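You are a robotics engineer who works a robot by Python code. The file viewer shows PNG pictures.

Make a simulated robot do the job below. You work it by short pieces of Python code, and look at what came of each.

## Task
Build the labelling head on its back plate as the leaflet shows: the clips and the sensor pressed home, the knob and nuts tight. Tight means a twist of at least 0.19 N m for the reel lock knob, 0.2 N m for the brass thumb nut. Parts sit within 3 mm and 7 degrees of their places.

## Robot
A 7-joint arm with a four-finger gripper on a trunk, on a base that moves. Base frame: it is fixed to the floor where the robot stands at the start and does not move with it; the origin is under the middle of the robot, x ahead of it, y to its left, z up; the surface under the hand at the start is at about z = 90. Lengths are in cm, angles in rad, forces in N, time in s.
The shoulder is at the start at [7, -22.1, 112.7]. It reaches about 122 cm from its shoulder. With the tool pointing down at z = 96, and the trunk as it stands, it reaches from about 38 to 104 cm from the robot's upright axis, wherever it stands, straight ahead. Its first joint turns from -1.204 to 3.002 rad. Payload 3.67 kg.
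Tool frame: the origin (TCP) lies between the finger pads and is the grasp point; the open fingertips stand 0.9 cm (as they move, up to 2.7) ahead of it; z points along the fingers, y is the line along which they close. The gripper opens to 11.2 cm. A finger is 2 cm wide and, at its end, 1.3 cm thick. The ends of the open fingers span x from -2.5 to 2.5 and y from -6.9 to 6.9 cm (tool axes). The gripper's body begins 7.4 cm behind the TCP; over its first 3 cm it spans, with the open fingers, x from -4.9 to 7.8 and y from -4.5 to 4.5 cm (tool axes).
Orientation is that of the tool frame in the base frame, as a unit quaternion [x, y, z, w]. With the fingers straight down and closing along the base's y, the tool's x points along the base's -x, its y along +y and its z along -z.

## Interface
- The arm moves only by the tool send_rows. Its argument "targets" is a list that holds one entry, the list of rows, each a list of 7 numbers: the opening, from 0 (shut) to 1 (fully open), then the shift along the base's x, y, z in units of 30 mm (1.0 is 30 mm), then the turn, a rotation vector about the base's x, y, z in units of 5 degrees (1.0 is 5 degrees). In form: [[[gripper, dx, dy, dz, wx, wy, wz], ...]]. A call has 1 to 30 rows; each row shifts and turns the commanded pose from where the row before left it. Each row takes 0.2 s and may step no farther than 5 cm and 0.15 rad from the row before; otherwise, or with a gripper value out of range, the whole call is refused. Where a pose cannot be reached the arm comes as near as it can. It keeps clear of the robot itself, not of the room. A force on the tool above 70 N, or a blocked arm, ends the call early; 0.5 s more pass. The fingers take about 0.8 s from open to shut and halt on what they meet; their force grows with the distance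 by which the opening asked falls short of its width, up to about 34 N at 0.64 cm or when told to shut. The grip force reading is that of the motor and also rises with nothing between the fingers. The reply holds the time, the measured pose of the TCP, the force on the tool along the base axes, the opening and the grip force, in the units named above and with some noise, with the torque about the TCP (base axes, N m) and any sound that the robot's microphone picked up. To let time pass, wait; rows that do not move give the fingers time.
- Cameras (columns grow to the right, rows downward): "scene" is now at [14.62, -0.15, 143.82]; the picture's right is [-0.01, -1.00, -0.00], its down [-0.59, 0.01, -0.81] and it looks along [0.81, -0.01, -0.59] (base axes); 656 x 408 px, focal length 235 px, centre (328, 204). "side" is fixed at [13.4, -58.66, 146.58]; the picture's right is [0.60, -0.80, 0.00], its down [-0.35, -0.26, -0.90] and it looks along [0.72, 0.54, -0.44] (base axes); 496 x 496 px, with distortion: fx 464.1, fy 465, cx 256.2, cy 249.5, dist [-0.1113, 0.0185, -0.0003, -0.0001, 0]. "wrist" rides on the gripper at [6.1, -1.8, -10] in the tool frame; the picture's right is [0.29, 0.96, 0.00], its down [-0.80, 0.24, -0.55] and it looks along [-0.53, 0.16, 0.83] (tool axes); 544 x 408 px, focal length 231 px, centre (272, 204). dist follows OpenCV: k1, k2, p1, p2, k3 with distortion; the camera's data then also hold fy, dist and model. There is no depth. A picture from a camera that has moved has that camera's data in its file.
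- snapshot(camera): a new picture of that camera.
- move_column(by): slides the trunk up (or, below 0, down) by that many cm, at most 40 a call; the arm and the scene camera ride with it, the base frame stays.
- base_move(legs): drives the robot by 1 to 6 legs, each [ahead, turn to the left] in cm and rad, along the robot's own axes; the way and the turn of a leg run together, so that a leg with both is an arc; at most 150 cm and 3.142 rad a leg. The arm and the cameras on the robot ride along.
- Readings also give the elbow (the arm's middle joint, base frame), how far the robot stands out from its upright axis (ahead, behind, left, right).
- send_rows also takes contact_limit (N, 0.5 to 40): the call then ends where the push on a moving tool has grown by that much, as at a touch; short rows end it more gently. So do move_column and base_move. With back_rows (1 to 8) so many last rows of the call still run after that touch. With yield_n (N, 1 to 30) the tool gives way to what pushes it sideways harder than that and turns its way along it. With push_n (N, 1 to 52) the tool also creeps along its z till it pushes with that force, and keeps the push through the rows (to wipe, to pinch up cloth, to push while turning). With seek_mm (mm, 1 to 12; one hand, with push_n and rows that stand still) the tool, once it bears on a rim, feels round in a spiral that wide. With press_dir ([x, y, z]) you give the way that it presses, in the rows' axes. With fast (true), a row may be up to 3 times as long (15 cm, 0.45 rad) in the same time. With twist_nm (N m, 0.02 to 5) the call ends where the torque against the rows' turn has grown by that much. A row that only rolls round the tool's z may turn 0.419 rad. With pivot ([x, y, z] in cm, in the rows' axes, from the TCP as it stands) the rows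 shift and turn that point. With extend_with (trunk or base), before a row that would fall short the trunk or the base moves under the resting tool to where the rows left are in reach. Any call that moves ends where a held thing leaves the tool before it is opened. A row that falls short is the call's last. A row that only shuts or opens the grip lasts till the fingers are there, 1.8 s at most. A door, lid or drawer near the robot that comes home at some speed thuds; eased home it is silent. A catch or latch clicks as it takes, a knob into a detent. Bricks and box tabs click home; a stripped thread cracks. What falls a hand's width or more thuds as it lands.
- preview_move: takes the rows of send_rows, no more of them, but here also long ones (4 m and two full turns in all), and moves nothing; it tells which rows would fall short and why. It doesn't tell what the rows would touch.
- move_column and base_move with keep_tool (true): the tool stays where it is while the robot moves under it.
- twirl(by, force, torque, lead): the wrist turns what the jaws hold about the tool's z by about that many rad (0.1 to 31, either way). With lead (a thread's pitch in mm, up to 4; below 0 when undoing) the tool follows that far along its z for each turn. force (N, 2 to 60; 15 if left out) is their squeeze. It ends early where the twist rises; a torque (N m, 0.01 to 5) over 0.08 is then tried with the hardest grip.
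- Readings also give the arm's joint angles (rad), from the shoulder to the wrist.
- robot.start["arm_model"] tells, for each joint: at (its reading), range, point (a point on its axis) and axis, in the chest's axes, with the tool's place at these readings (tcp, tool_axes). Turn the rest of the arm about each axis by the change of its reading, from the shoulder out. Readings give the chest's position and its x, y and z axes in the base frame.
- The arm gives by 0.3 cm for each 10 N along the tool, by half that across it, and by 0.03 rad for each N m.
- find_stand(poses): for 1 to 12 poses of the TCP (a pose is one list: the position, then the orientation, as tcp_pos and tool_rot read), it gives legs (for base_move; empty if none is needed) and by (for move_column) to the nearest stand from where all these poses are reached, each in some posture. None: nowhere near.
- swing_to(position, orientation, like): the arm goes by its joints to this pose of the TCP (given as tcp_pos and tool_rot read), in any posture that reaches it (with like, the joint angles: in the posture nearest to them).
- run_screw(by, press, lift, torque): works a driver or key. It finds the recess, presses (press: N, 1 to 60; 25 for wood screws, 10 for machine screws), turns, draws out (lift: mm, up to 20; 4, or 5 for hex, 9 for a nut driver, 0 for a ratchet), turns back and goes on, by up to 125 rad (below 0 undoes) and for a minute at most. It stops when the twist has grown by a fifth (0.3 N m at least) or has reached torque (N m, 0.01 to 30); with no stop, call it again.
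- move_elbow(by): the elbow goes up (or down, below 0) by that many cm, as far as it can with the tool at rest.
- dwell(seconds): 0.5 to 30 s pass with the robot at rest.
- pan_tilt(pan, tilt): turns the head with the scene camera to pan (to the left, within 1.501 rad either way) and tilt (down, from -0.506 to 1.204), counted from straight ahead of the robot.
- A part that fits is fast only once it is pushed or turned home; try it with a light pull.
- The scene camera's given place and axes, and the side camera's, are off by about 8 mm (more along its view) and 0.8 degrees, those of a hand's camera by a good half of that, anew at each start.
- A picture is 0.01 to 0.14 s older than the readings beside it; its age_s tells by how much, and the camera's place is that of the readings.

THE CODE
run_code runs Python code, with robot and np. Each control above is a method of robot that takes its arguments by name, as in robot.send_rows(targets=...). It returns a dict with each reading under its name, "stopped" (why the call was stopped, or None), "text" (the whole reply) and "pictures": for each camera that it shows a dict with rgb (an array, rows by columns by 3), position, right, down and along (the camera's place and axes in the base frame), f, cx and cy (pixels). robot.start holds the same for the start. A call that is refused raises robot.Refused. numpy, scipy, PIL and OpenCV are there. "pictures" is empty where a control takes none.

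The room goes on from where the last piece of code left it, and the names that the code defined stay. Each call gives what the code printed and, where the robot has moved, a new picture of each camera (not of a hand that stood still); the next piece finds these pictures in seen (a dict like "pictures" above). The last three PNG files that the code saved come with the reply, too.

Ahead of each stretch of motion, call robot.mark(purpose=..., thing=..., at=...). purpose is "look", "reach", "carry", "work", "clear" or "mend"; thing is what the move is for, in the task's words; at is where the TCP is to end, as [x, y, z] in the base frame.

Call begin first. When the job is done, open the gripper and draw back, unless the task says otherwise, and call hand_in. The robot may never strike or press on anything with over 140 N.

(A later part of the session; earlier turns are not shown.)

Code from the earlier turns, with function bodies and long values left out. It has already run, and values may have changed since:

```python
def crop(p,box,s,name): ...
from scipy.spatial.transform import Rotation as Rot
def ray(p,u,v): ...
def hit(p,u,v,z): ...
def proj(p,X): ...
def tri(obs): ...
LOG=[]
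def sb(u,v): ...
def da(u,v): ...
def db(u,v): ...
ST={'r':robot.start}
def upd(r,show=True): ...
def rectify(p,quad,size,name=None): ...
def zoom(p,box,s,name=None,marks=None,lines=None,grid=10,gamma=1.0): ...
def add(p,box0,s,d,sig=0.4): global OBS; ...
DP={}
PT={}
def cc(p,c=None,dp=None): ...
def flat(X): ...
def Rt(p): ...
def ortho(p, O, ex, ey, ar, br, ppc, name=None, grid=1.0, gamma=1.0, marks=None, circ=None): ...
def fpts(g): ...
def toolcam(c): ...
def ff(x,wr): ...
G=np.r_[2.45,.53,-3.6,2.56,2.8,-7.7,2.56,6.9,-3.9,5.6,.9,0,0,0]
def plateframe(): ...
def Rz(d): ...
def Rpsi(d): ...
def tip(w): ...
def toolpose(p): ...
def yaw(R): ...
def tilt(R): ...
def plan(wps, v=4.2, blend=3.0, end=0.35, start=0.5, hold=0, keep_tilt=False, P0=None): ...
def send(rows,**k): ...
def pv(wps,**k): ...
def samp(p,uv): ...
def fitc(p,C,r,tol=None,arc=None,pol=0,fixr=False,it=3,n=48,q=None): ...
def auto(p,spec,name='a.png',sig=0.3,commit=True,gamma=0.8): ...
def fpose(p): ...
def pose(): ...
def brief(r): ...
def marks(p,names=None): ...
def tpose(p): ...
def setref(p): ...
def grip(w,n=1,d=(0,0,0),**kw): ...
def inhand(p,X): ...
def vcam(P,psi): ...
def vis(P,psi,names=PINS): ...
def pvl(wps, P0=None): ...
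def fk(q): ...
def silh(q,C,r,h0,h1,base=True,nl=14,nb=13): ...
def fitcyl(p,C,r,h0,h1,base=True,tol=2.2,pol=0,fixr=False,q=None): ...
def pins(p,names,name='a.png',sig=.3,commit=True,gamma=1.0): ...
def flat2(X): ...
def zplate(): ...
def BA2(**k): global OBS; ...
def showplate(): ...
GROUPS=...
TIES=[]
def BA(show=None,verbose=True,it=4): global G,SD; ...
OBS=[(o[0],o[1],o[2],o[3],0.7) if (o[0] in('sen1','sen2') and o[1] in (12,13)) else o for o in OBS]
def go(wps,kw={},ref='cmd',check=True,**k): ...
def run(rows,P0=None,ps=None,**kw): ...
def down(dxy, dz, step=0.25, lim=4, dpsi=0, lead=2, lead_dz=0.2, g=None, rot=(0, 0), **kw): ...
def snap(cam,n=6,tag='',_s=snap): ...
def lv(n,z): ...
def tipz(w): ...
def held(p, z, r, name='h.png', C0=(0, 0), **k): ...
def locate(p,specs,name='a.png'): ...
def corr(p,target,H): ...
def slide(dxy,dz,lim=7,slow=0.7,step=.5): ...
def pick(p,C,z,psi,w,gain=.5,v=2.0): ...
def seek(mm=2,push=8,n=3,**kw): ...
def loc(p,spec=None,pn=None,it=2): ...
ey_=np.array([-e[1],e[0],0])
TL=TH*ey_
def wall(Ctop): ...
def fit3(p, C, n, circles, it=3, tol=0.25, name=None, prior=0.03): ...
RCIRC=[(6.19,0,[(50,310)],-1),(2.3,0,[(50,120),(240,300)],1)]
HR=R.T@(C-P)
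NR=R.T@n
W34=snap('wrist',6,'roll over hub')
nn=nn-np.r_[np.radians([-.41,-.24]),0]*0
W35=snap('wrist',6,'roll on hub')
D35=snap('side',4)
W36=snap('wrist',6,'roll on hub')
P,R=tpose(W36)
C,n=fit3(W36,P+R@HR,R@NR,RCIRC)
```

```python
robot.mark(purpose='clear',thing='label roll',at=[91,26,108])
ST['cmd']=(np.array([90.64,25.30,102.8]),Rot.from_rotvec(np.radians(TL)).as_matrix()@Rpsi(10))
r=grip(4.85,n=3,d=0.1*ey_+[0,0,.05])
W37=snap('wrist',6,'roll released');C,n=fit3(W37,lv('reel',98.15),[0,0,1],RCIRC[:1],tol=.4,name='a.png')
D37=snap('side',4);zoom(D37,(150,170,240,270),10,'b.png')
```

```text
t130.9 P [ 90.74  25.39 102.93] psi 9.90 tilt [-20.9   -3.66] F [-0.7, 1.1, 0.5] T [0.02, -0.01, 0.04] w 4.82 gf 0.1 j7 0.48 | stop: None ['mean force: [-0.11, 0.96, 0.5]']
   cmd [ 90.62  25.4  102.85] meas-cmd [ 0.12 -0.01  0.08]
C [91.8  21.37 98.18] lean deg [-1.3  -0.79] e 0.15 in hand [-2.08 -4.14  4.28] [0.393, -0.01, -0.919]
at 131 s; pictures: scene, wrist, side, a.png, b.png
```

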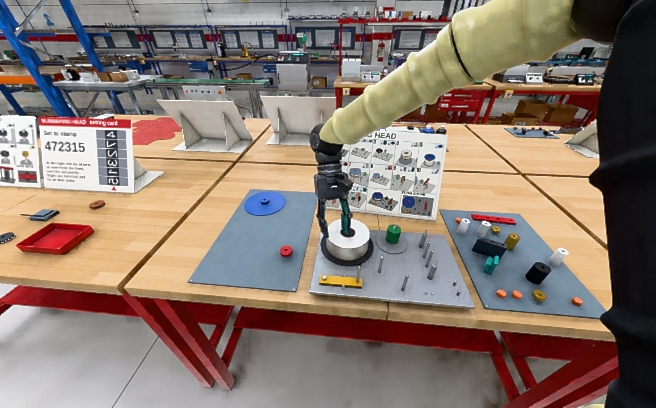

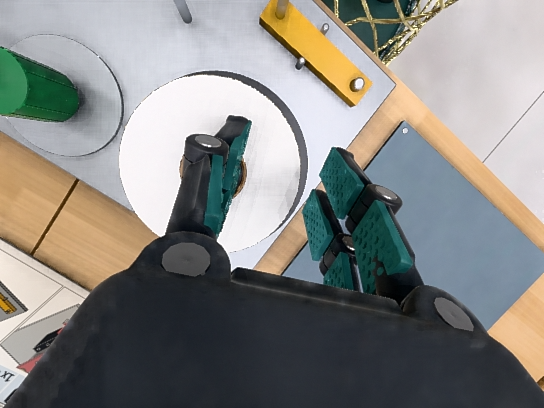

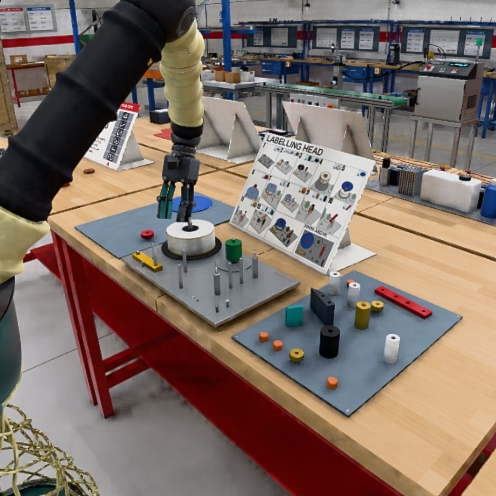

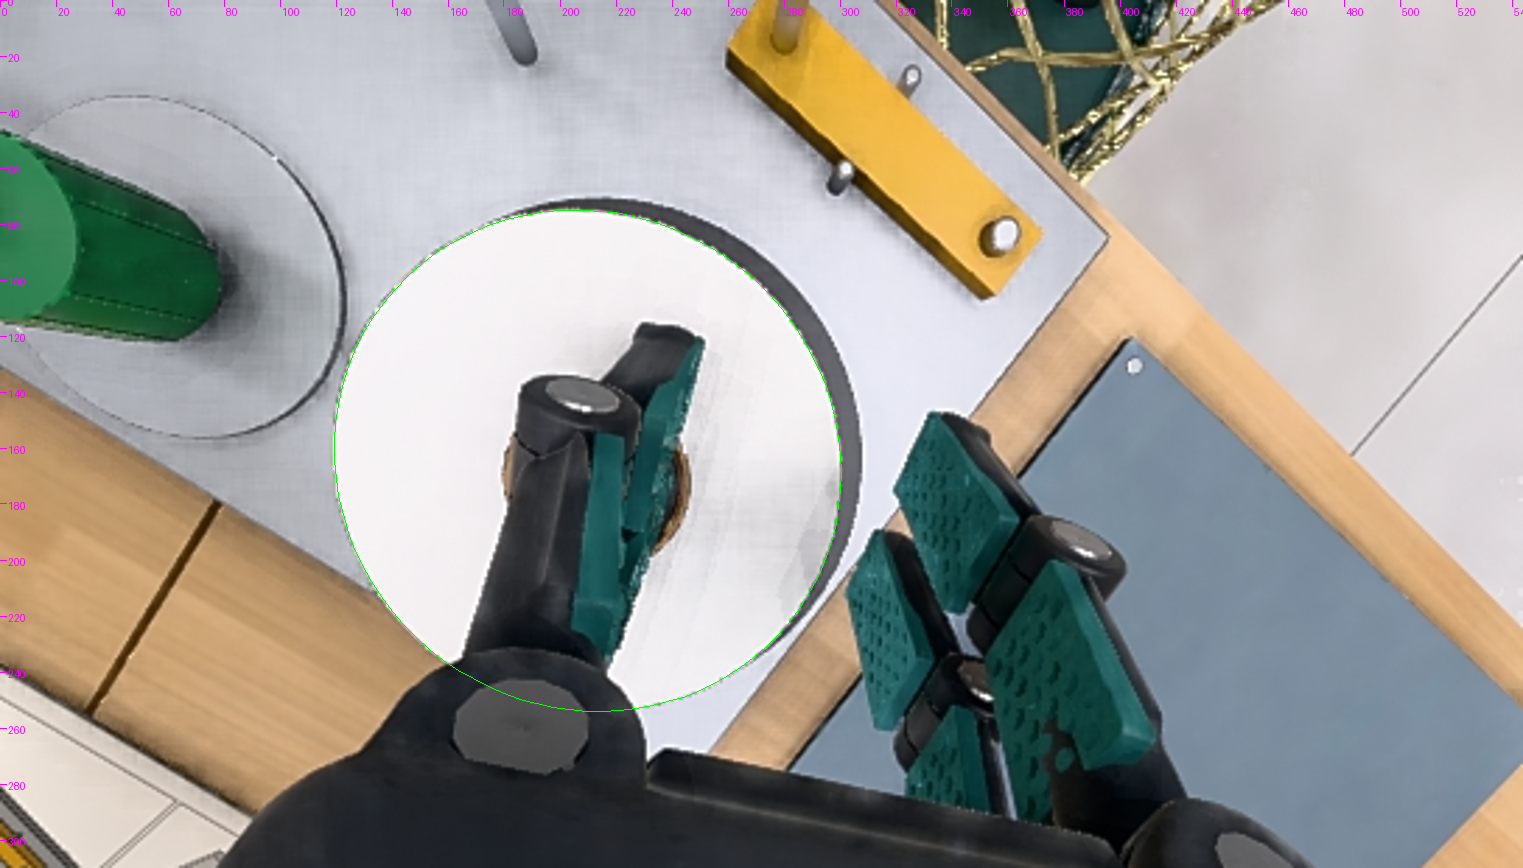

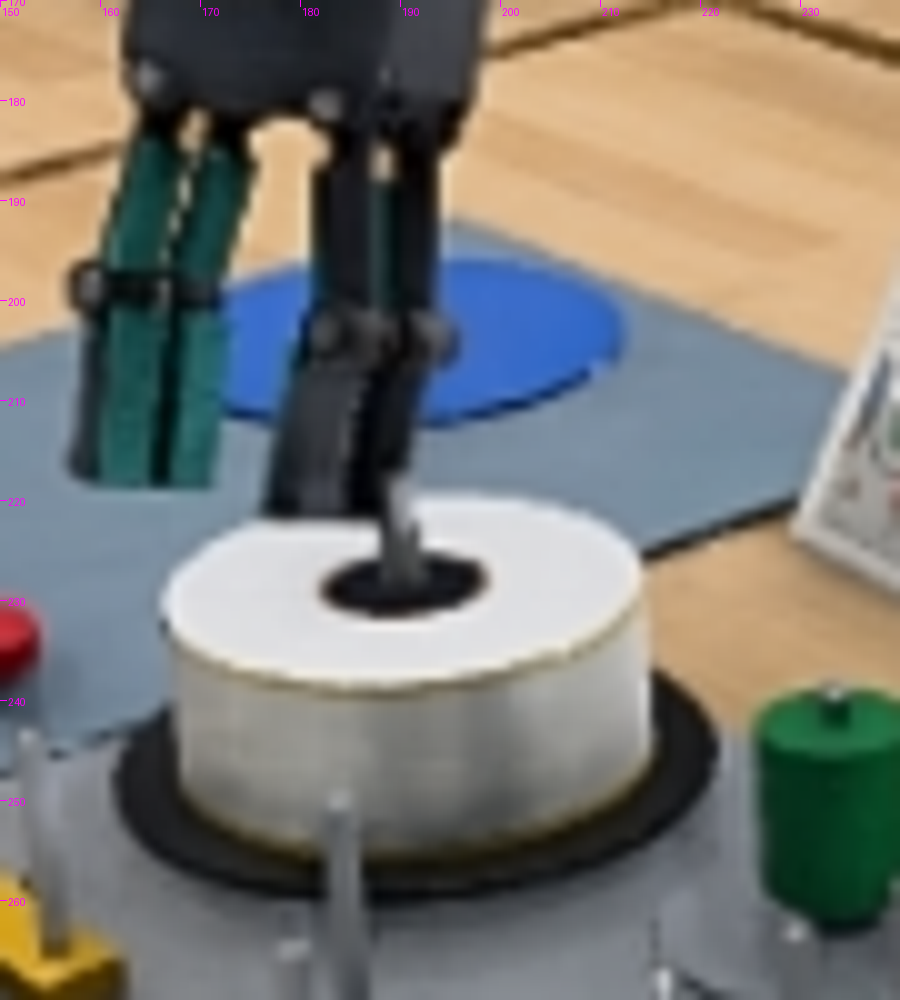

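```python
BA(verbose=False,it=3)
def BA(show=None,verbose=True,it=2):
    # cameras' mounts are now held fixed; picture poses and points are solved
    global SD
    cnt={}
    for o in OBS: cnt[o[0]]=cnt.get(o[0],0)+1
    names=sorted(n for n in cnt if cnt[n]>=2 or n.endswith('_b') or n in ZFIX)
    ob=[o for o in OBS if o[0] in names]; ids=sorted({o[1] for o in ob})
    o2=6*len(ids);ni={n:k for k,n in enumerate(names)}
    for n in names:
        if n not in PT: PT[n]=tri([(cc(LOG[o[1]]),o[2],o[3]) for o in ob if o[0]==n])[0]
    x=np.concatenate([DP.get(i,np.zeros(6)) for i in ids]+[PT[n] for n in names]).astype(float);N=len(x)
    by={i:[o for o in ob if o[1]==i] for i in ids}
    for itr in range(it):
        H=np.zeros((N,N));b=np.zeros(N);E={}
        def acc(cols,J,r):
            H[np.ix_(cols,cols)]+=J.T@J; b[cols]+=J.T@r
        def lin(cols,coef,tgt,s):
            J=np.array([coef],float)/s; acc(cols,J,J@x[cols]-tgt/s)
        for k,i in enumerate(ids):
            p=LOG[i];cols=list(range(6*k,6*k+6));v=x[cols]
            idx=np.array([ni[o[0]] for o in by[i]]);X=x[o2:].reshape(-1,3)[idx];uv=np.array([o[2:4] for o in by[i]]);sg=np.array([o[4] for o in by[i]])
            q=cc(p,None,v);u0=proj(q,X);e=u0-uv;E[i]=e
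            Jc=np.stack([(proj(cc(p,None,v+d),X)-u0)/1e-5 for d in np.eye(6)*1e-5],-1)
            Jx=np.stack([(proj(q,X+d)-u0)/1e-5 for d in np.eye(3)*1e-5],-1)
            w=1/sg/np.sqrt(1+(np.linalg.norm(e,axis=1)/sg/(2.5 if itr else 10))**2)
            for m in range(len(idx)): acc(cols+list(range(o2+3*idx[m],o2+3*idx[m]+3)),np.c_[Jc[m],Jx[m]]*w[m],e[m]*w[m])
            s=p.get('sp',(0.07,0.0015)) if p['cam']!='side' else (0.001,0.00001)
            for j in range(6): lin([6*k+j],[1],0,s[j//3])
        B=[n for n in names if n.endswith('_b')]
        for g,s in [(g,.03) for g in GROUPS]+[(B,.005)]:
            g=[n for n in g if n in ni]
            for a in g[1:]: lin([o2+3*ni[a]+2,o2+3*ni[g[0]]+2],[1,-1],0,s)
        for a,c,s in [(n,n[:-2],.005) for n in B]+TIES:
            if a in ni and c in ni:
                for j in range(2): lin([o2+3*ni[a]+j,o2+3*ni[c]+j],[1,-1],0,s)
        for n,(z,s) in ZFIX.items():
            if n in ni: lin([o2+3*ni[n]+2],[1],z,s)
        H+=np.eye(N)*1e-4
        dx=-np.linalg.solve(H,b);x+=dx
    for k,i in enumerate(ids): DP[i]=x[6*k:6*k+6]
    for k,n in enumerate(names): PT[n]=x[o2+3*k:o2+3*k+3].copy()
    sd=np.sqrt(np.diag(np.linalg.inv(H)));SD={n:sd[o2+3*k:o2+3*k+3] for k,n in enumerate(names)}
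    if verbose:
        for i in ids:
            if show is None or i>=show:
                p=LOG[i];ee=proj(cc(p),np.array([PT[o[0]] for o in by[i]]))-np.array([o[2:4] for o in by[i]])
                print(i,p['tag'],'n',len(ee),'rms %.2f'%np.sqrt((ee**2).mean()),'dp',DP[i][:3],np.degrees(DP[i][3:]),[(o[0],np.round(x_,1).tolist()) for o,x_ in zip(by[i],ee) if np.abs(x_).max()>2.5*o[4]])
ZFIX={}
def loc(p,spec=None,pn=None,it=3):
    if spec: auto(p,spec,'b.png',sig=.3)
    if pn: pins(p,pn,'c.png')
    BA(show=p['id'],it=it); P,R=tpose(p); print('at',P,'psi %.2f'%yaw(R),tilt(R),'read',p['tcp'],'meas-chain',P-ST['cmd'][0] if ST['cmd'] is not None else None); return P,R
ZM=PT['mLFR'][2]+.02;print(ZM,zplate(),G[11:],PT['blue'],PT['reel'])
c=ST['cmd'][0];g=PT['blue']
robot.mark(purpose='reach',thing='blue outer flange',at=[g[0],g[1],93.7])
r=go([([c[0],c[1]+.1,107],10,4.85,TL),([108,41,106],12,4.8,TL*.3),([g[0],g[1],102],14,4.7),([g[0],g[1],97.5],14,4.7)],blend=[1.8,6,2.5],hold=1,end=.25,start=.3)
print(r['joint angles'])
W38=snap('wrist',6,'pre blue'); zoom(W38,(0,0,544,310),2.8,'a.png',marks=marks(W38),grid=20)
```

```text
90.31001453259742 92.16633828884756 [-0.02  0.05  0.1 ] [119.63  49.71  92.04] [ 91.89  21.49 101.32]
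t134.2 P [119.6   49.63  97.64] psi 13.73 tilt [-0.14 -0.02] F [0.2, -0.1, 0.0] T [0.03, 0.01, -0.01] w 4.82 gf 0.0 j7 0.37 | stop: None []
   cmd [119.63  49.71  97.5 ] meas-cmd [-0.03 -0.08  0.14]
[1.97, -0.288, 0.649, 0.744, -0.508, -1.304, 0.367]
at 134 s; pictures: scene, wrist, side, a.png
```

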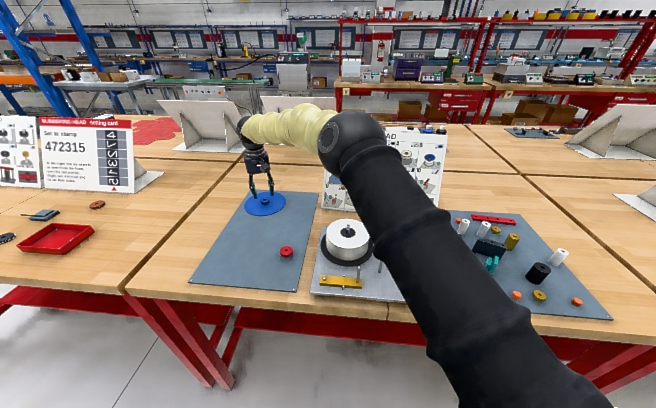

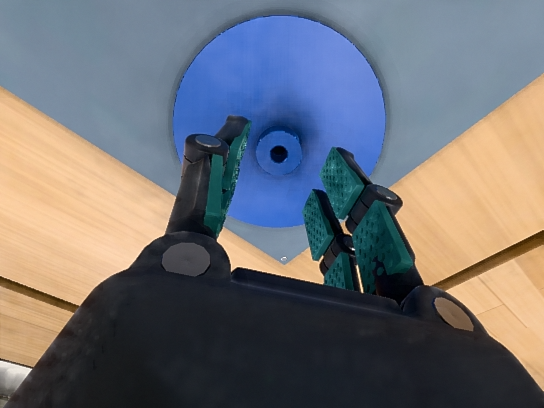

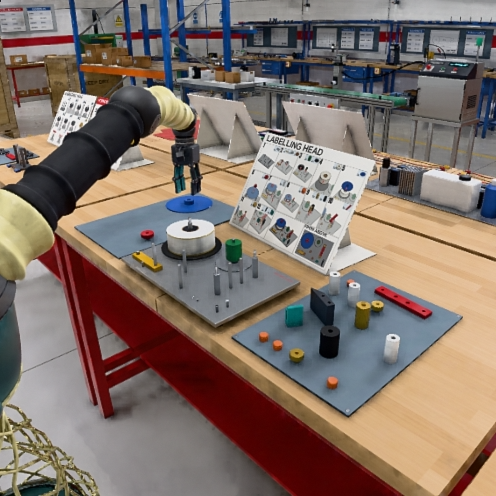

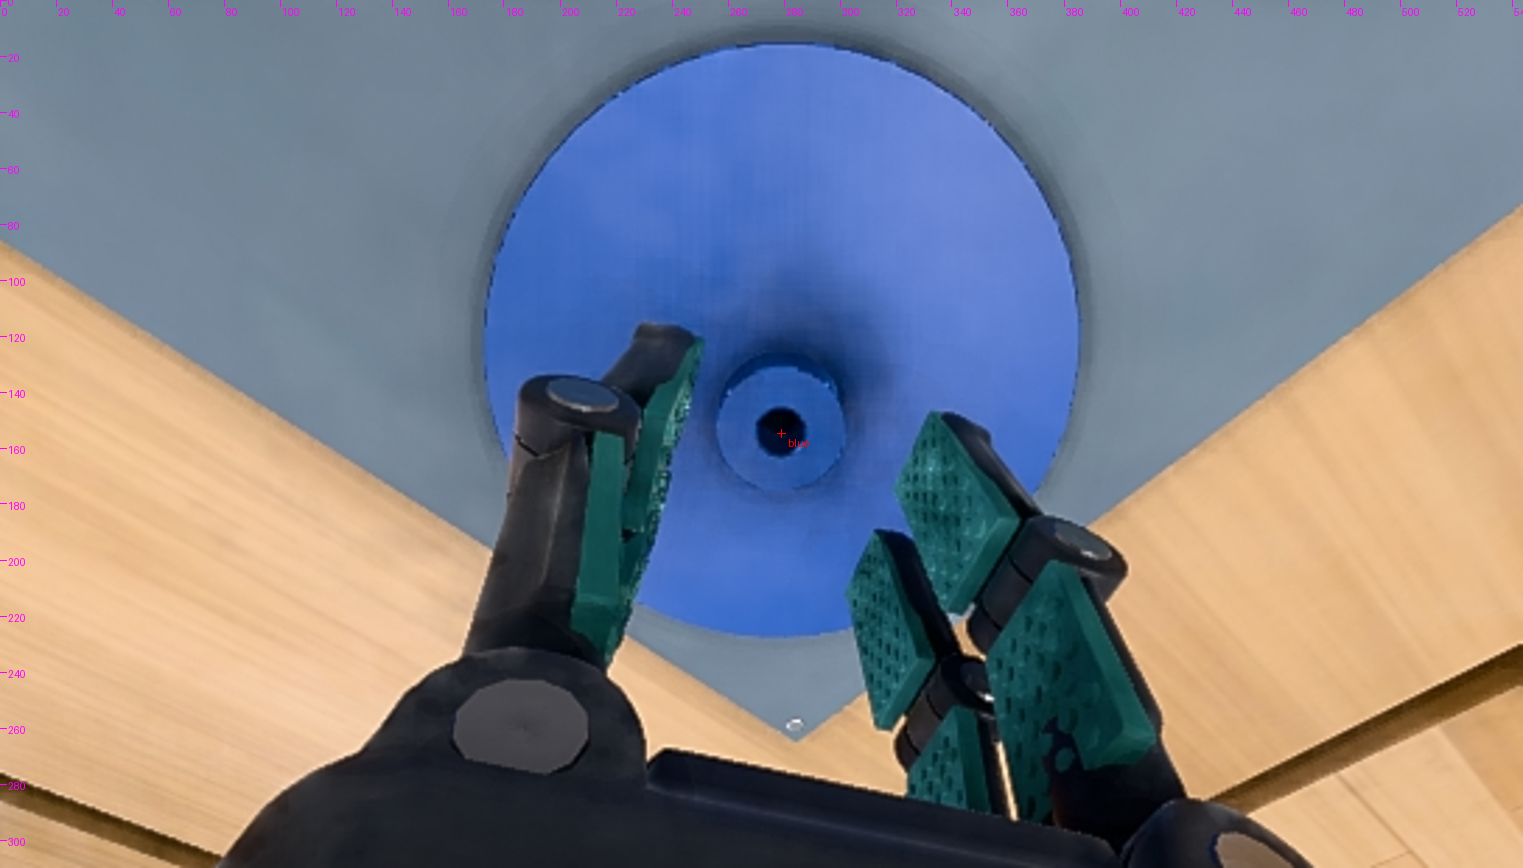

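```python
ST['cmd']=(ST['cmd'][0]+[0,0,.1],ST['cmd'][1])
P,R=loc(W38,dict(blue=dict(r=.65,pol=1,tol=.2)))
o=auto(W38,dict(blue=dict(r=1.65,tol=.15),blueD=dict(C=lv('blue',90.75),r=8,tol=.3,arc=(100,280))),'a.png',commit=False)
r=pick(W38,PT['blue'],93.8,14,4.7,gain=.1)
r=grip(0,n=2)
W39=snap('wrist',6,'blue held');zt=93.8
Ht=held(W39,zt-PT['blue'][2],.67,pol=1,name=None);held(W39,zt-PT['blue'][2],1.65,name=None,tol=.15);Hb=held(W39,zt-90.75,8.0,name='b.png',arc=(90,270),tol=.25)
assert 2.8<r['width']<3.5
T=PT['reel'];c=ST['cmd'][0]
robot.mark(purpose='carry',thing='blue outer flange',at=[T[0],T[1],101.8])
Hh=(Ht+Hb)/2
tg=T-Rpsi(10)@np.r_[Hh[:2],0];print(T,tg)
r=go([([c[0]-2,c[1],104],14,0),([100,31,108.5],11,0),([tg[0],tg[1],108],10,0),([tg[0],tg[1],105.4],10,0)],blend=[4,6,1.5],end=.14,hold=1)
W40=snap('wrist',6,'blue over reel'); zoom(W40,(0,0,544,310),2.8,'a.png',marks=marks(W40),grid=20)
```

```text
blue C [119.61  49.66  92.04] r 0.655 e 0.19 d [-0.02 -0.05]
57 pre blue n 1 rms 0.02 dp [0.01 0.03 0.01] [ 0.01 -0.    0.  ] []
at [119.61  49.67  97.65] psi 13.73 [-0.14 -0.01] read [119.75  49.6   97.64] meas-chain [-0.02 -0.04  0.05]
blue C [119.61  49.69  92.04] r 1.661 e 0.17 d [-0.01 -0.01]
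blueD C [119.57  49.68  90.75] r 7.958 e 0.09 d 
meas-chain [-0.02 -0.04  0.05]
t135.7 P [119.64  49.84  93.73] psi 13.85 tilt [-0.16 -0.12] F [0.6, 0.9, -0.1] T [0.03, 0.02, 0.01] w 4.82 gf 0.0 j7 0.37 | stop: None []
   cmd [119.63  49.7   93.8 ] meas-cmd [ 0.01  0.13 -0.07]
t136.4 P [119.56  49.79  93.68] psi 13.81 tilt [-0.12 -0.11] F [1.1, 0.2, 1.2] T [0.08, 0.04, -0.01] w 3.19 gf 33.9 j7 0.37 | stop: None ['mean force: [0.12, 0.06, 0.83]']
   cmd [119.63  49.7   93.8 ] meas-cmd [-0.07  0.08 -0.12]
held [0.03 0.04 1.76] r 0.632 e 0.19
held [-0.    0.06  1.76] r 1.673 e 0.23
held [0.07 0.03 3.05] r 7.970 e 0.11
[ 91.89  21.49 101.32] [ 91.95  21.47 101.32]
t140.2 P [ 92.02  21.42 105.26] psi 10.04 tilt [0.18 0.06] F [0.5, 0.2, -1.4] T [-0.01, 0.02, -0.02] w 3.19 gf 34.3 j7 0.53 | stop: None []
   cmd [ 91.95  21.47 105.4 ] meas-cmd [ 0.07 -0.04 -0.14]
at 140 s; pictures: scene, wrist, side, b.png, a.png
```

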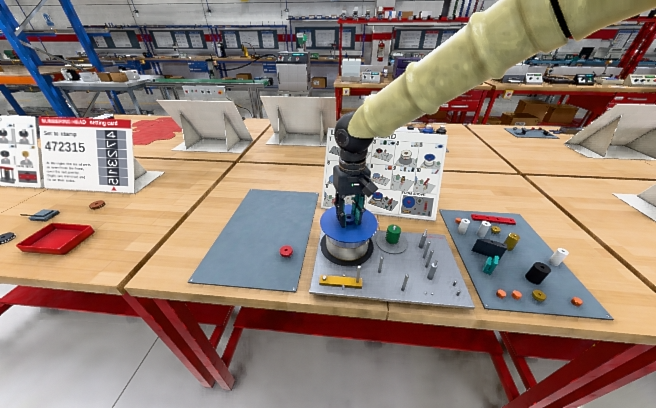

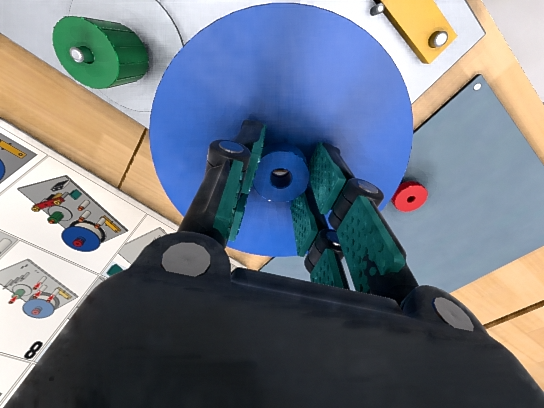

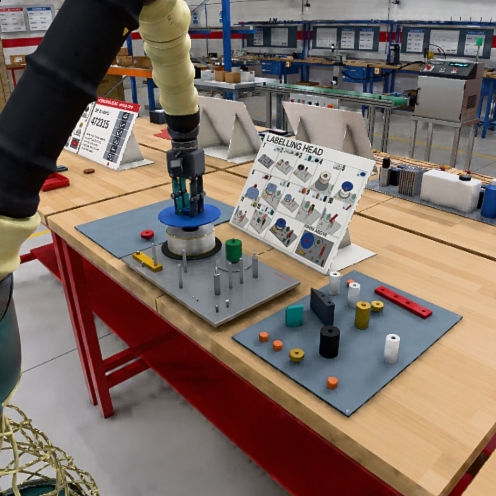

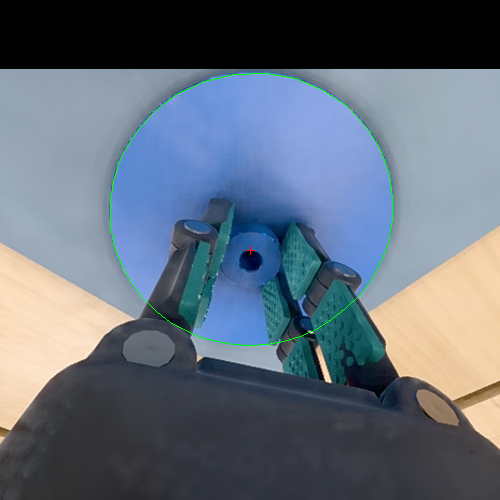

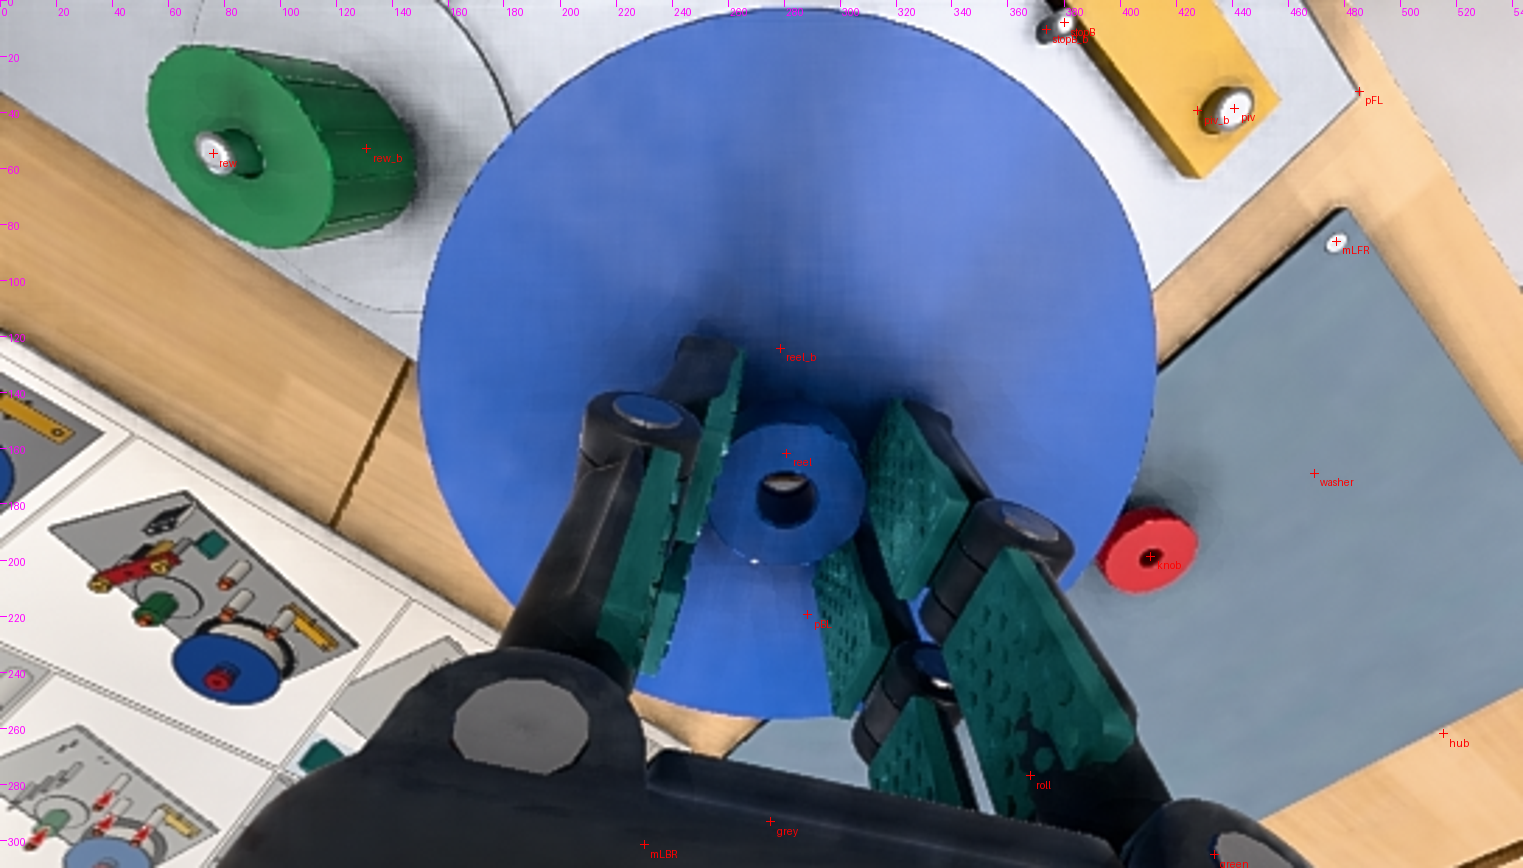

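```python
REELSPEC=dict(rew=dict(r=.29,pol=-1,tol=.15,sig=.5),piv=dict(r=.38,pol=-1,tol=.14),stopB=dict(r=.19,pol=-1,tol=.12),mLFR=dict(r=.3,pol=-1,tol=.2),knob=dict(r=.46,pol=1,tol=.25))
P,R=loc(W40,REELSPEC)
d=corr(W40,PT['reel'],[.05,0.04,3.45])
assert np.abs(d[:2]).max()<.25
r=down(0.2*d[:2],2.9,step=.26,lead=1,lead_dz=0.1,lim=11)
if not r['stopped']: r=down((0,0),.85,step=.15,lead=1,lead_dz=.15,lim=6)
```

```text
rew C [92.42  7.49 98.79] r 0.292 e 0.17 d [0.01 0.02]
piv C [80.18 29.25 93.97] r 0.374 e 0.08 d [0.01 0.04]
stopB C [80.78 24.04 93.51] r 0.184 e 0.10 d [0.01 0.04]
mLFR C [80.16 37.42 90.29] r 0.294 e 0.16 d [0.02 0.06]
knob C [92.37 39.89 92.1 ] r 0.465 e 0.10 d [0.05 0.07]
59 blue over reel n 5 rms 0.06 dp [-0.01 -0.02 -0.02] [-0.03  0.01  0.02] []
at [ 92.    21.4  105.25] psi 10.07 [0.16 0.04] read [ 92.2   21.47 105.44] meas-chain [ 0.06 -0.07 -0.15]
corr [-0.07  0.06 -0.48]
t143.1 P [ 91.95  21.63 102.53] psi 10.02 tilt [ 0.11 -0.02] F [-0.5, -1.1, -1.3] T [0.01, 0.02, -0.01] w 3.19 gf 33.9 j7 0.54 | stop: None []
   cmd [ 91.93  21.48 102.5 ] meas-cmd [0.01 0.15 0.03]
t144.7 P [ 92.01  21.49 101.68] psi 10.03 tilt [ 0.05 -0.07] F [-1.5, -0.1, 1.4] T [0.01, 0.02, 0.01] w 3.19 gf 34.5 j7 0.55 | stop: None []
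   cmd [ 91.93  21.48 101.65] meas-cmd [0.08 0.01 0.03]
at 145 s; pictures: scene, wrist, side, b.png
```

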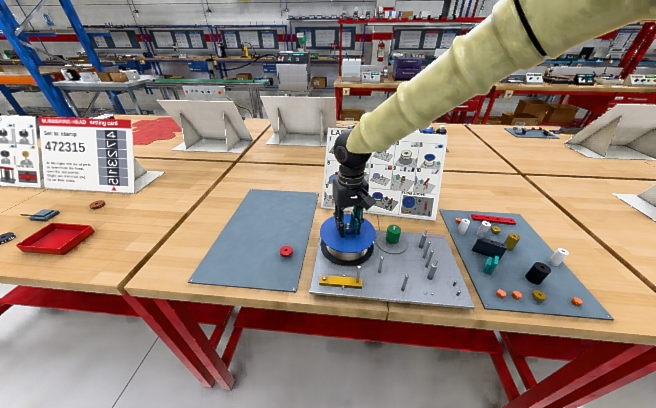

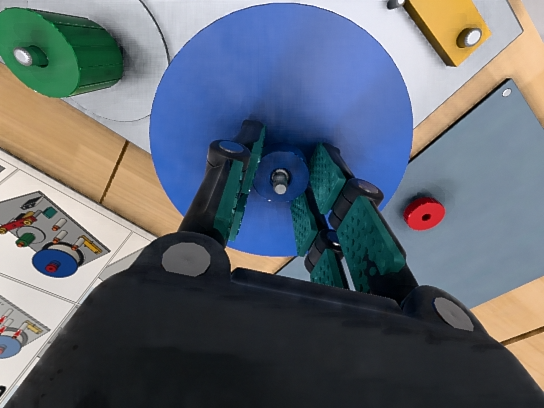

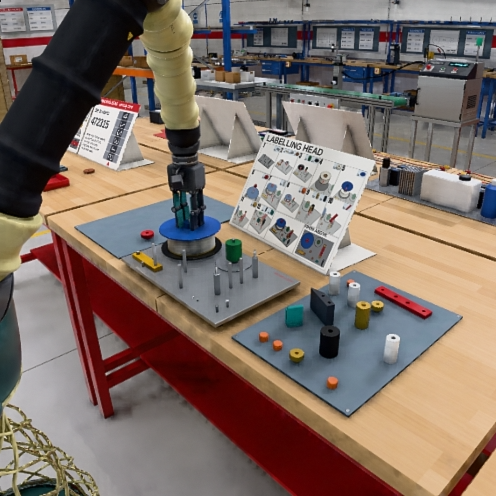

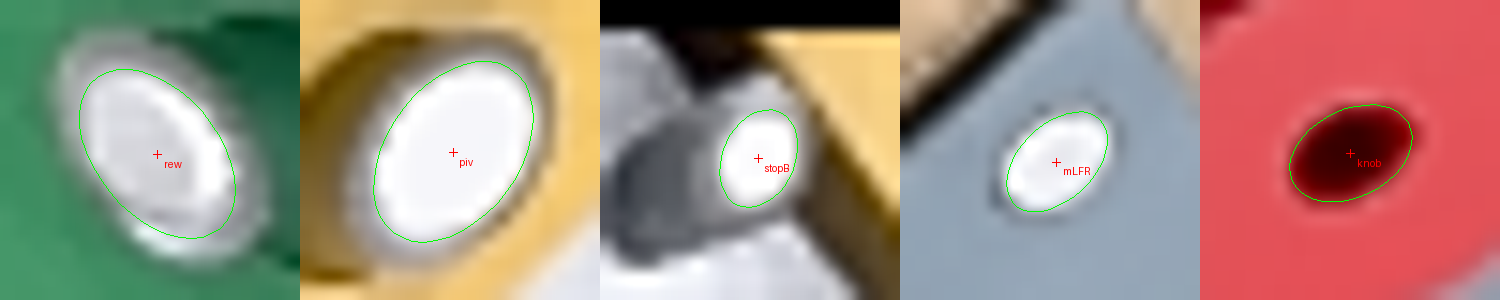

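```python
ps=snap('scene',6,'S_k'); pw=snap('wrist',6,'W_k'); pd=snap('side',6,'D_k')
zoom(ps,(150,60,560,330),3.6,'s.png',grid=20)
zoom(pw,(0,0,544,408),2.5,'w.png',grid=20,marks=marks(pw))
zoom(pd,(100,100,496,420),3.5,'d.png',grid=20)
print([(i,p['tag']) for i,p in enumerate(LOG)])
import os; print(os.getcwd(), [f for f in os.listdir('.') if f.endswith('png')])
```

```text
[(0, 'start'), (1, 'start'), (2, 'start'), (3, 'drive'), (4, 'stand'), (5, 'stand'), (6, 'stand'), (7, 'over dancer'), (8, 'pre dancer'), (9, 'pre dancer'), (10, 'dancer held'), (11, ''), (12, 'over plate'), (13, 'over plate 2'), (14, 'stand2'), (15, 'over pivot'), (16, ''), (17, ''), (18, 'on pivot'), (19, ''), (20, 'on pivot'), (21, ''), (22, ''), (23, 'in pivot'), (24, ''), (25, ''), (26, 'pre grey'), (27, ''), (28, 'grey held'), (29, 'over rew'), (30, 'over rew 2'), (31, 'pre washer'), (32, 'washer held'), (33, 'over reel'), (34, 'reel in'), (35, 'pre green'), (36, 'green held'), (37, 'green over rew'), (38, 'pre hub'), (39, 'hub held'), (40, 'hub over reel'), (41, 'pre roll'), (42, 'roll touch'), (43, 'roll held'), (44, 'roll held'), (45, 'pre wall'), (46, ''), (47, 'wall held'), (48, ''), (49, 'wall lifted'), (50, 'roll over hub'), (51, ''), (52, 'roll on hub'), (53, ''), (54, 'roll on hub'), (55, 'roll released'), (56, ''), (57, 'pre blue'), (58, 'blue held'), (59, 'blue over reel'), (60, 'S_k'), (61, 'W_k'), (62, 'D_k')]
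/workdir/runs/start0 ['a.png', 'c.png', 's.png', 'h.png', 'w.png', 'd.png', 'b.png']
at 145 s; pictures: s.png, w.png, d.png
```

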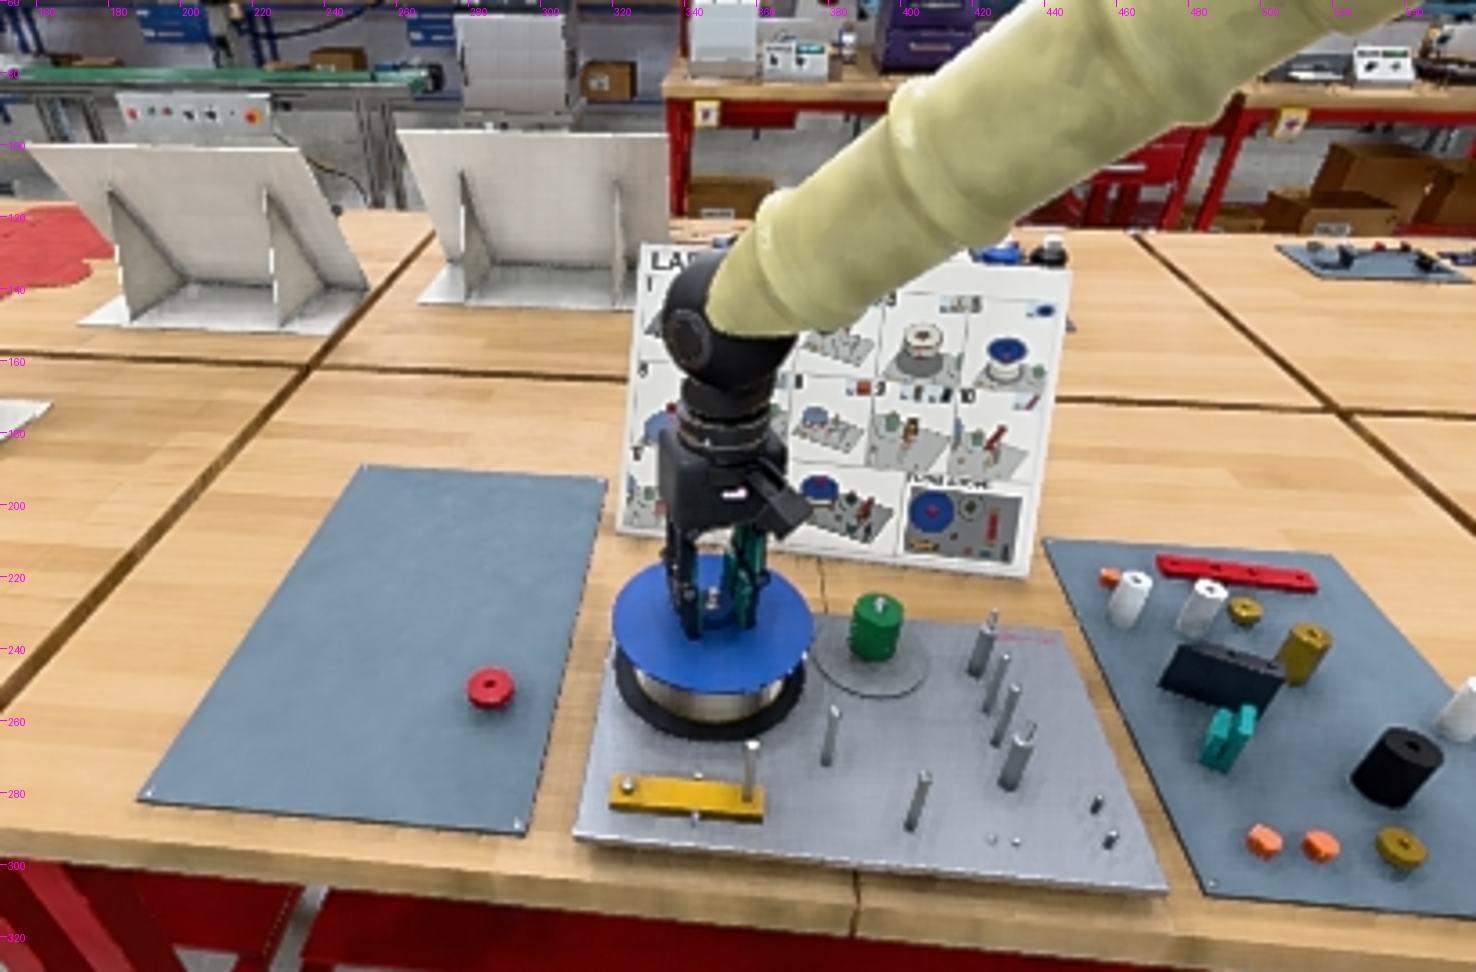

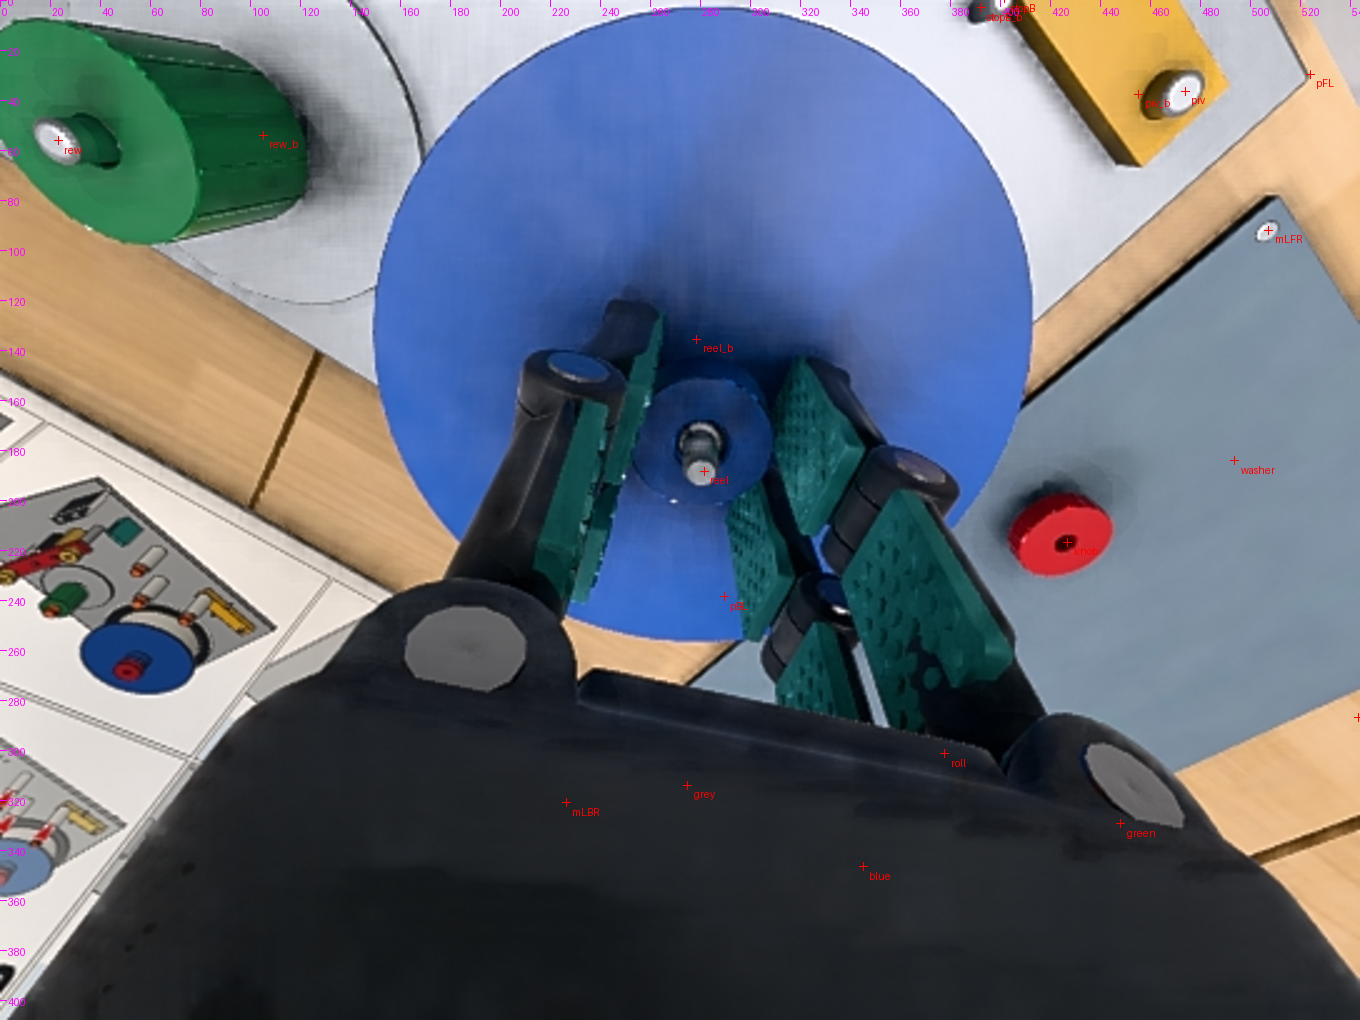

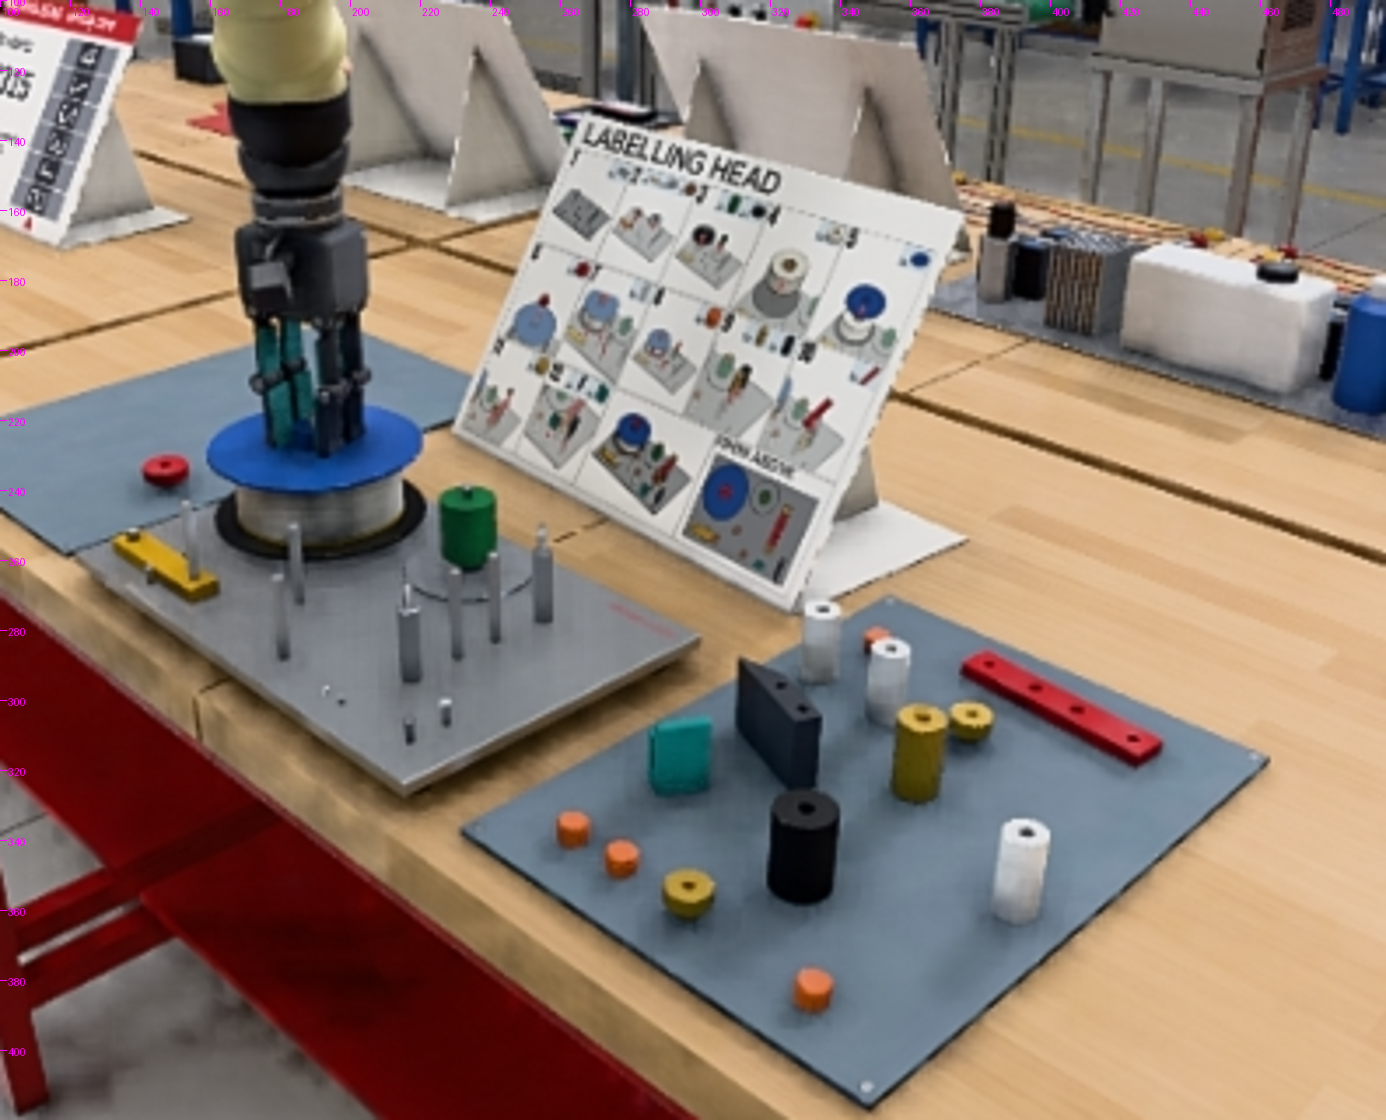

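```python
robot.mark(purpose='clear',thing='outer flange',at=[91.93,21.48,105.5])
grip(4.9)
K=PT['knob']
robot.mark(purpose='reach',thing='reel lock knob',at=[float(K[0]),float(K[1]),93.75])
go([([91.93,21.48,106.2],10,5.2),([K[0],K[1]-2,105.5],10,5.4),([K[0],K[1],100],10,5.4),([K[0],K[1],96.5],10,5.4)],blend=[1.5,4,1.5],end=.2,hold=1)
p=snap('wrist',8,'pre knob')
zoom(p,(0,0,544,330),2.7,'w.png',grid=20,marks=marks(p))
ps=snap('scene',6,'')
zoom(ps,(250,190,400,310),8,'s.png',grid=10)
```

```text
t145.3 P [ 92.03  21.45 101.65] psi 10.01 tilt [-0.02 -0.02] F [-0.3, 0.9, -0.1] T [0.01, -0.01, 0.02] w 4.91 gf 0.1 j7 0.55 | stop: None ['mean force: [-0.17, 0.12, 0.0]']
   cmd [ 91.93  21.48 101.65] meas-cmd [ 0.1  -0.02  0.  ]
t147.7 P [92.4  39.83 96.48] psi 10.05 tilt [ 0.16 -0.1 ] F [-0.4, 0.5, 1.1] T [-0.01, 0.02, 0.0] w 5.37 gf 0.0 j7 0.71 | stop: None []
   cmd [92.32 39.83 96.5 ] meas-cmd [ 0.08  0.01 -0.02]
at 148 s; pictures: scene, wrist, side, w.png, s.png
```

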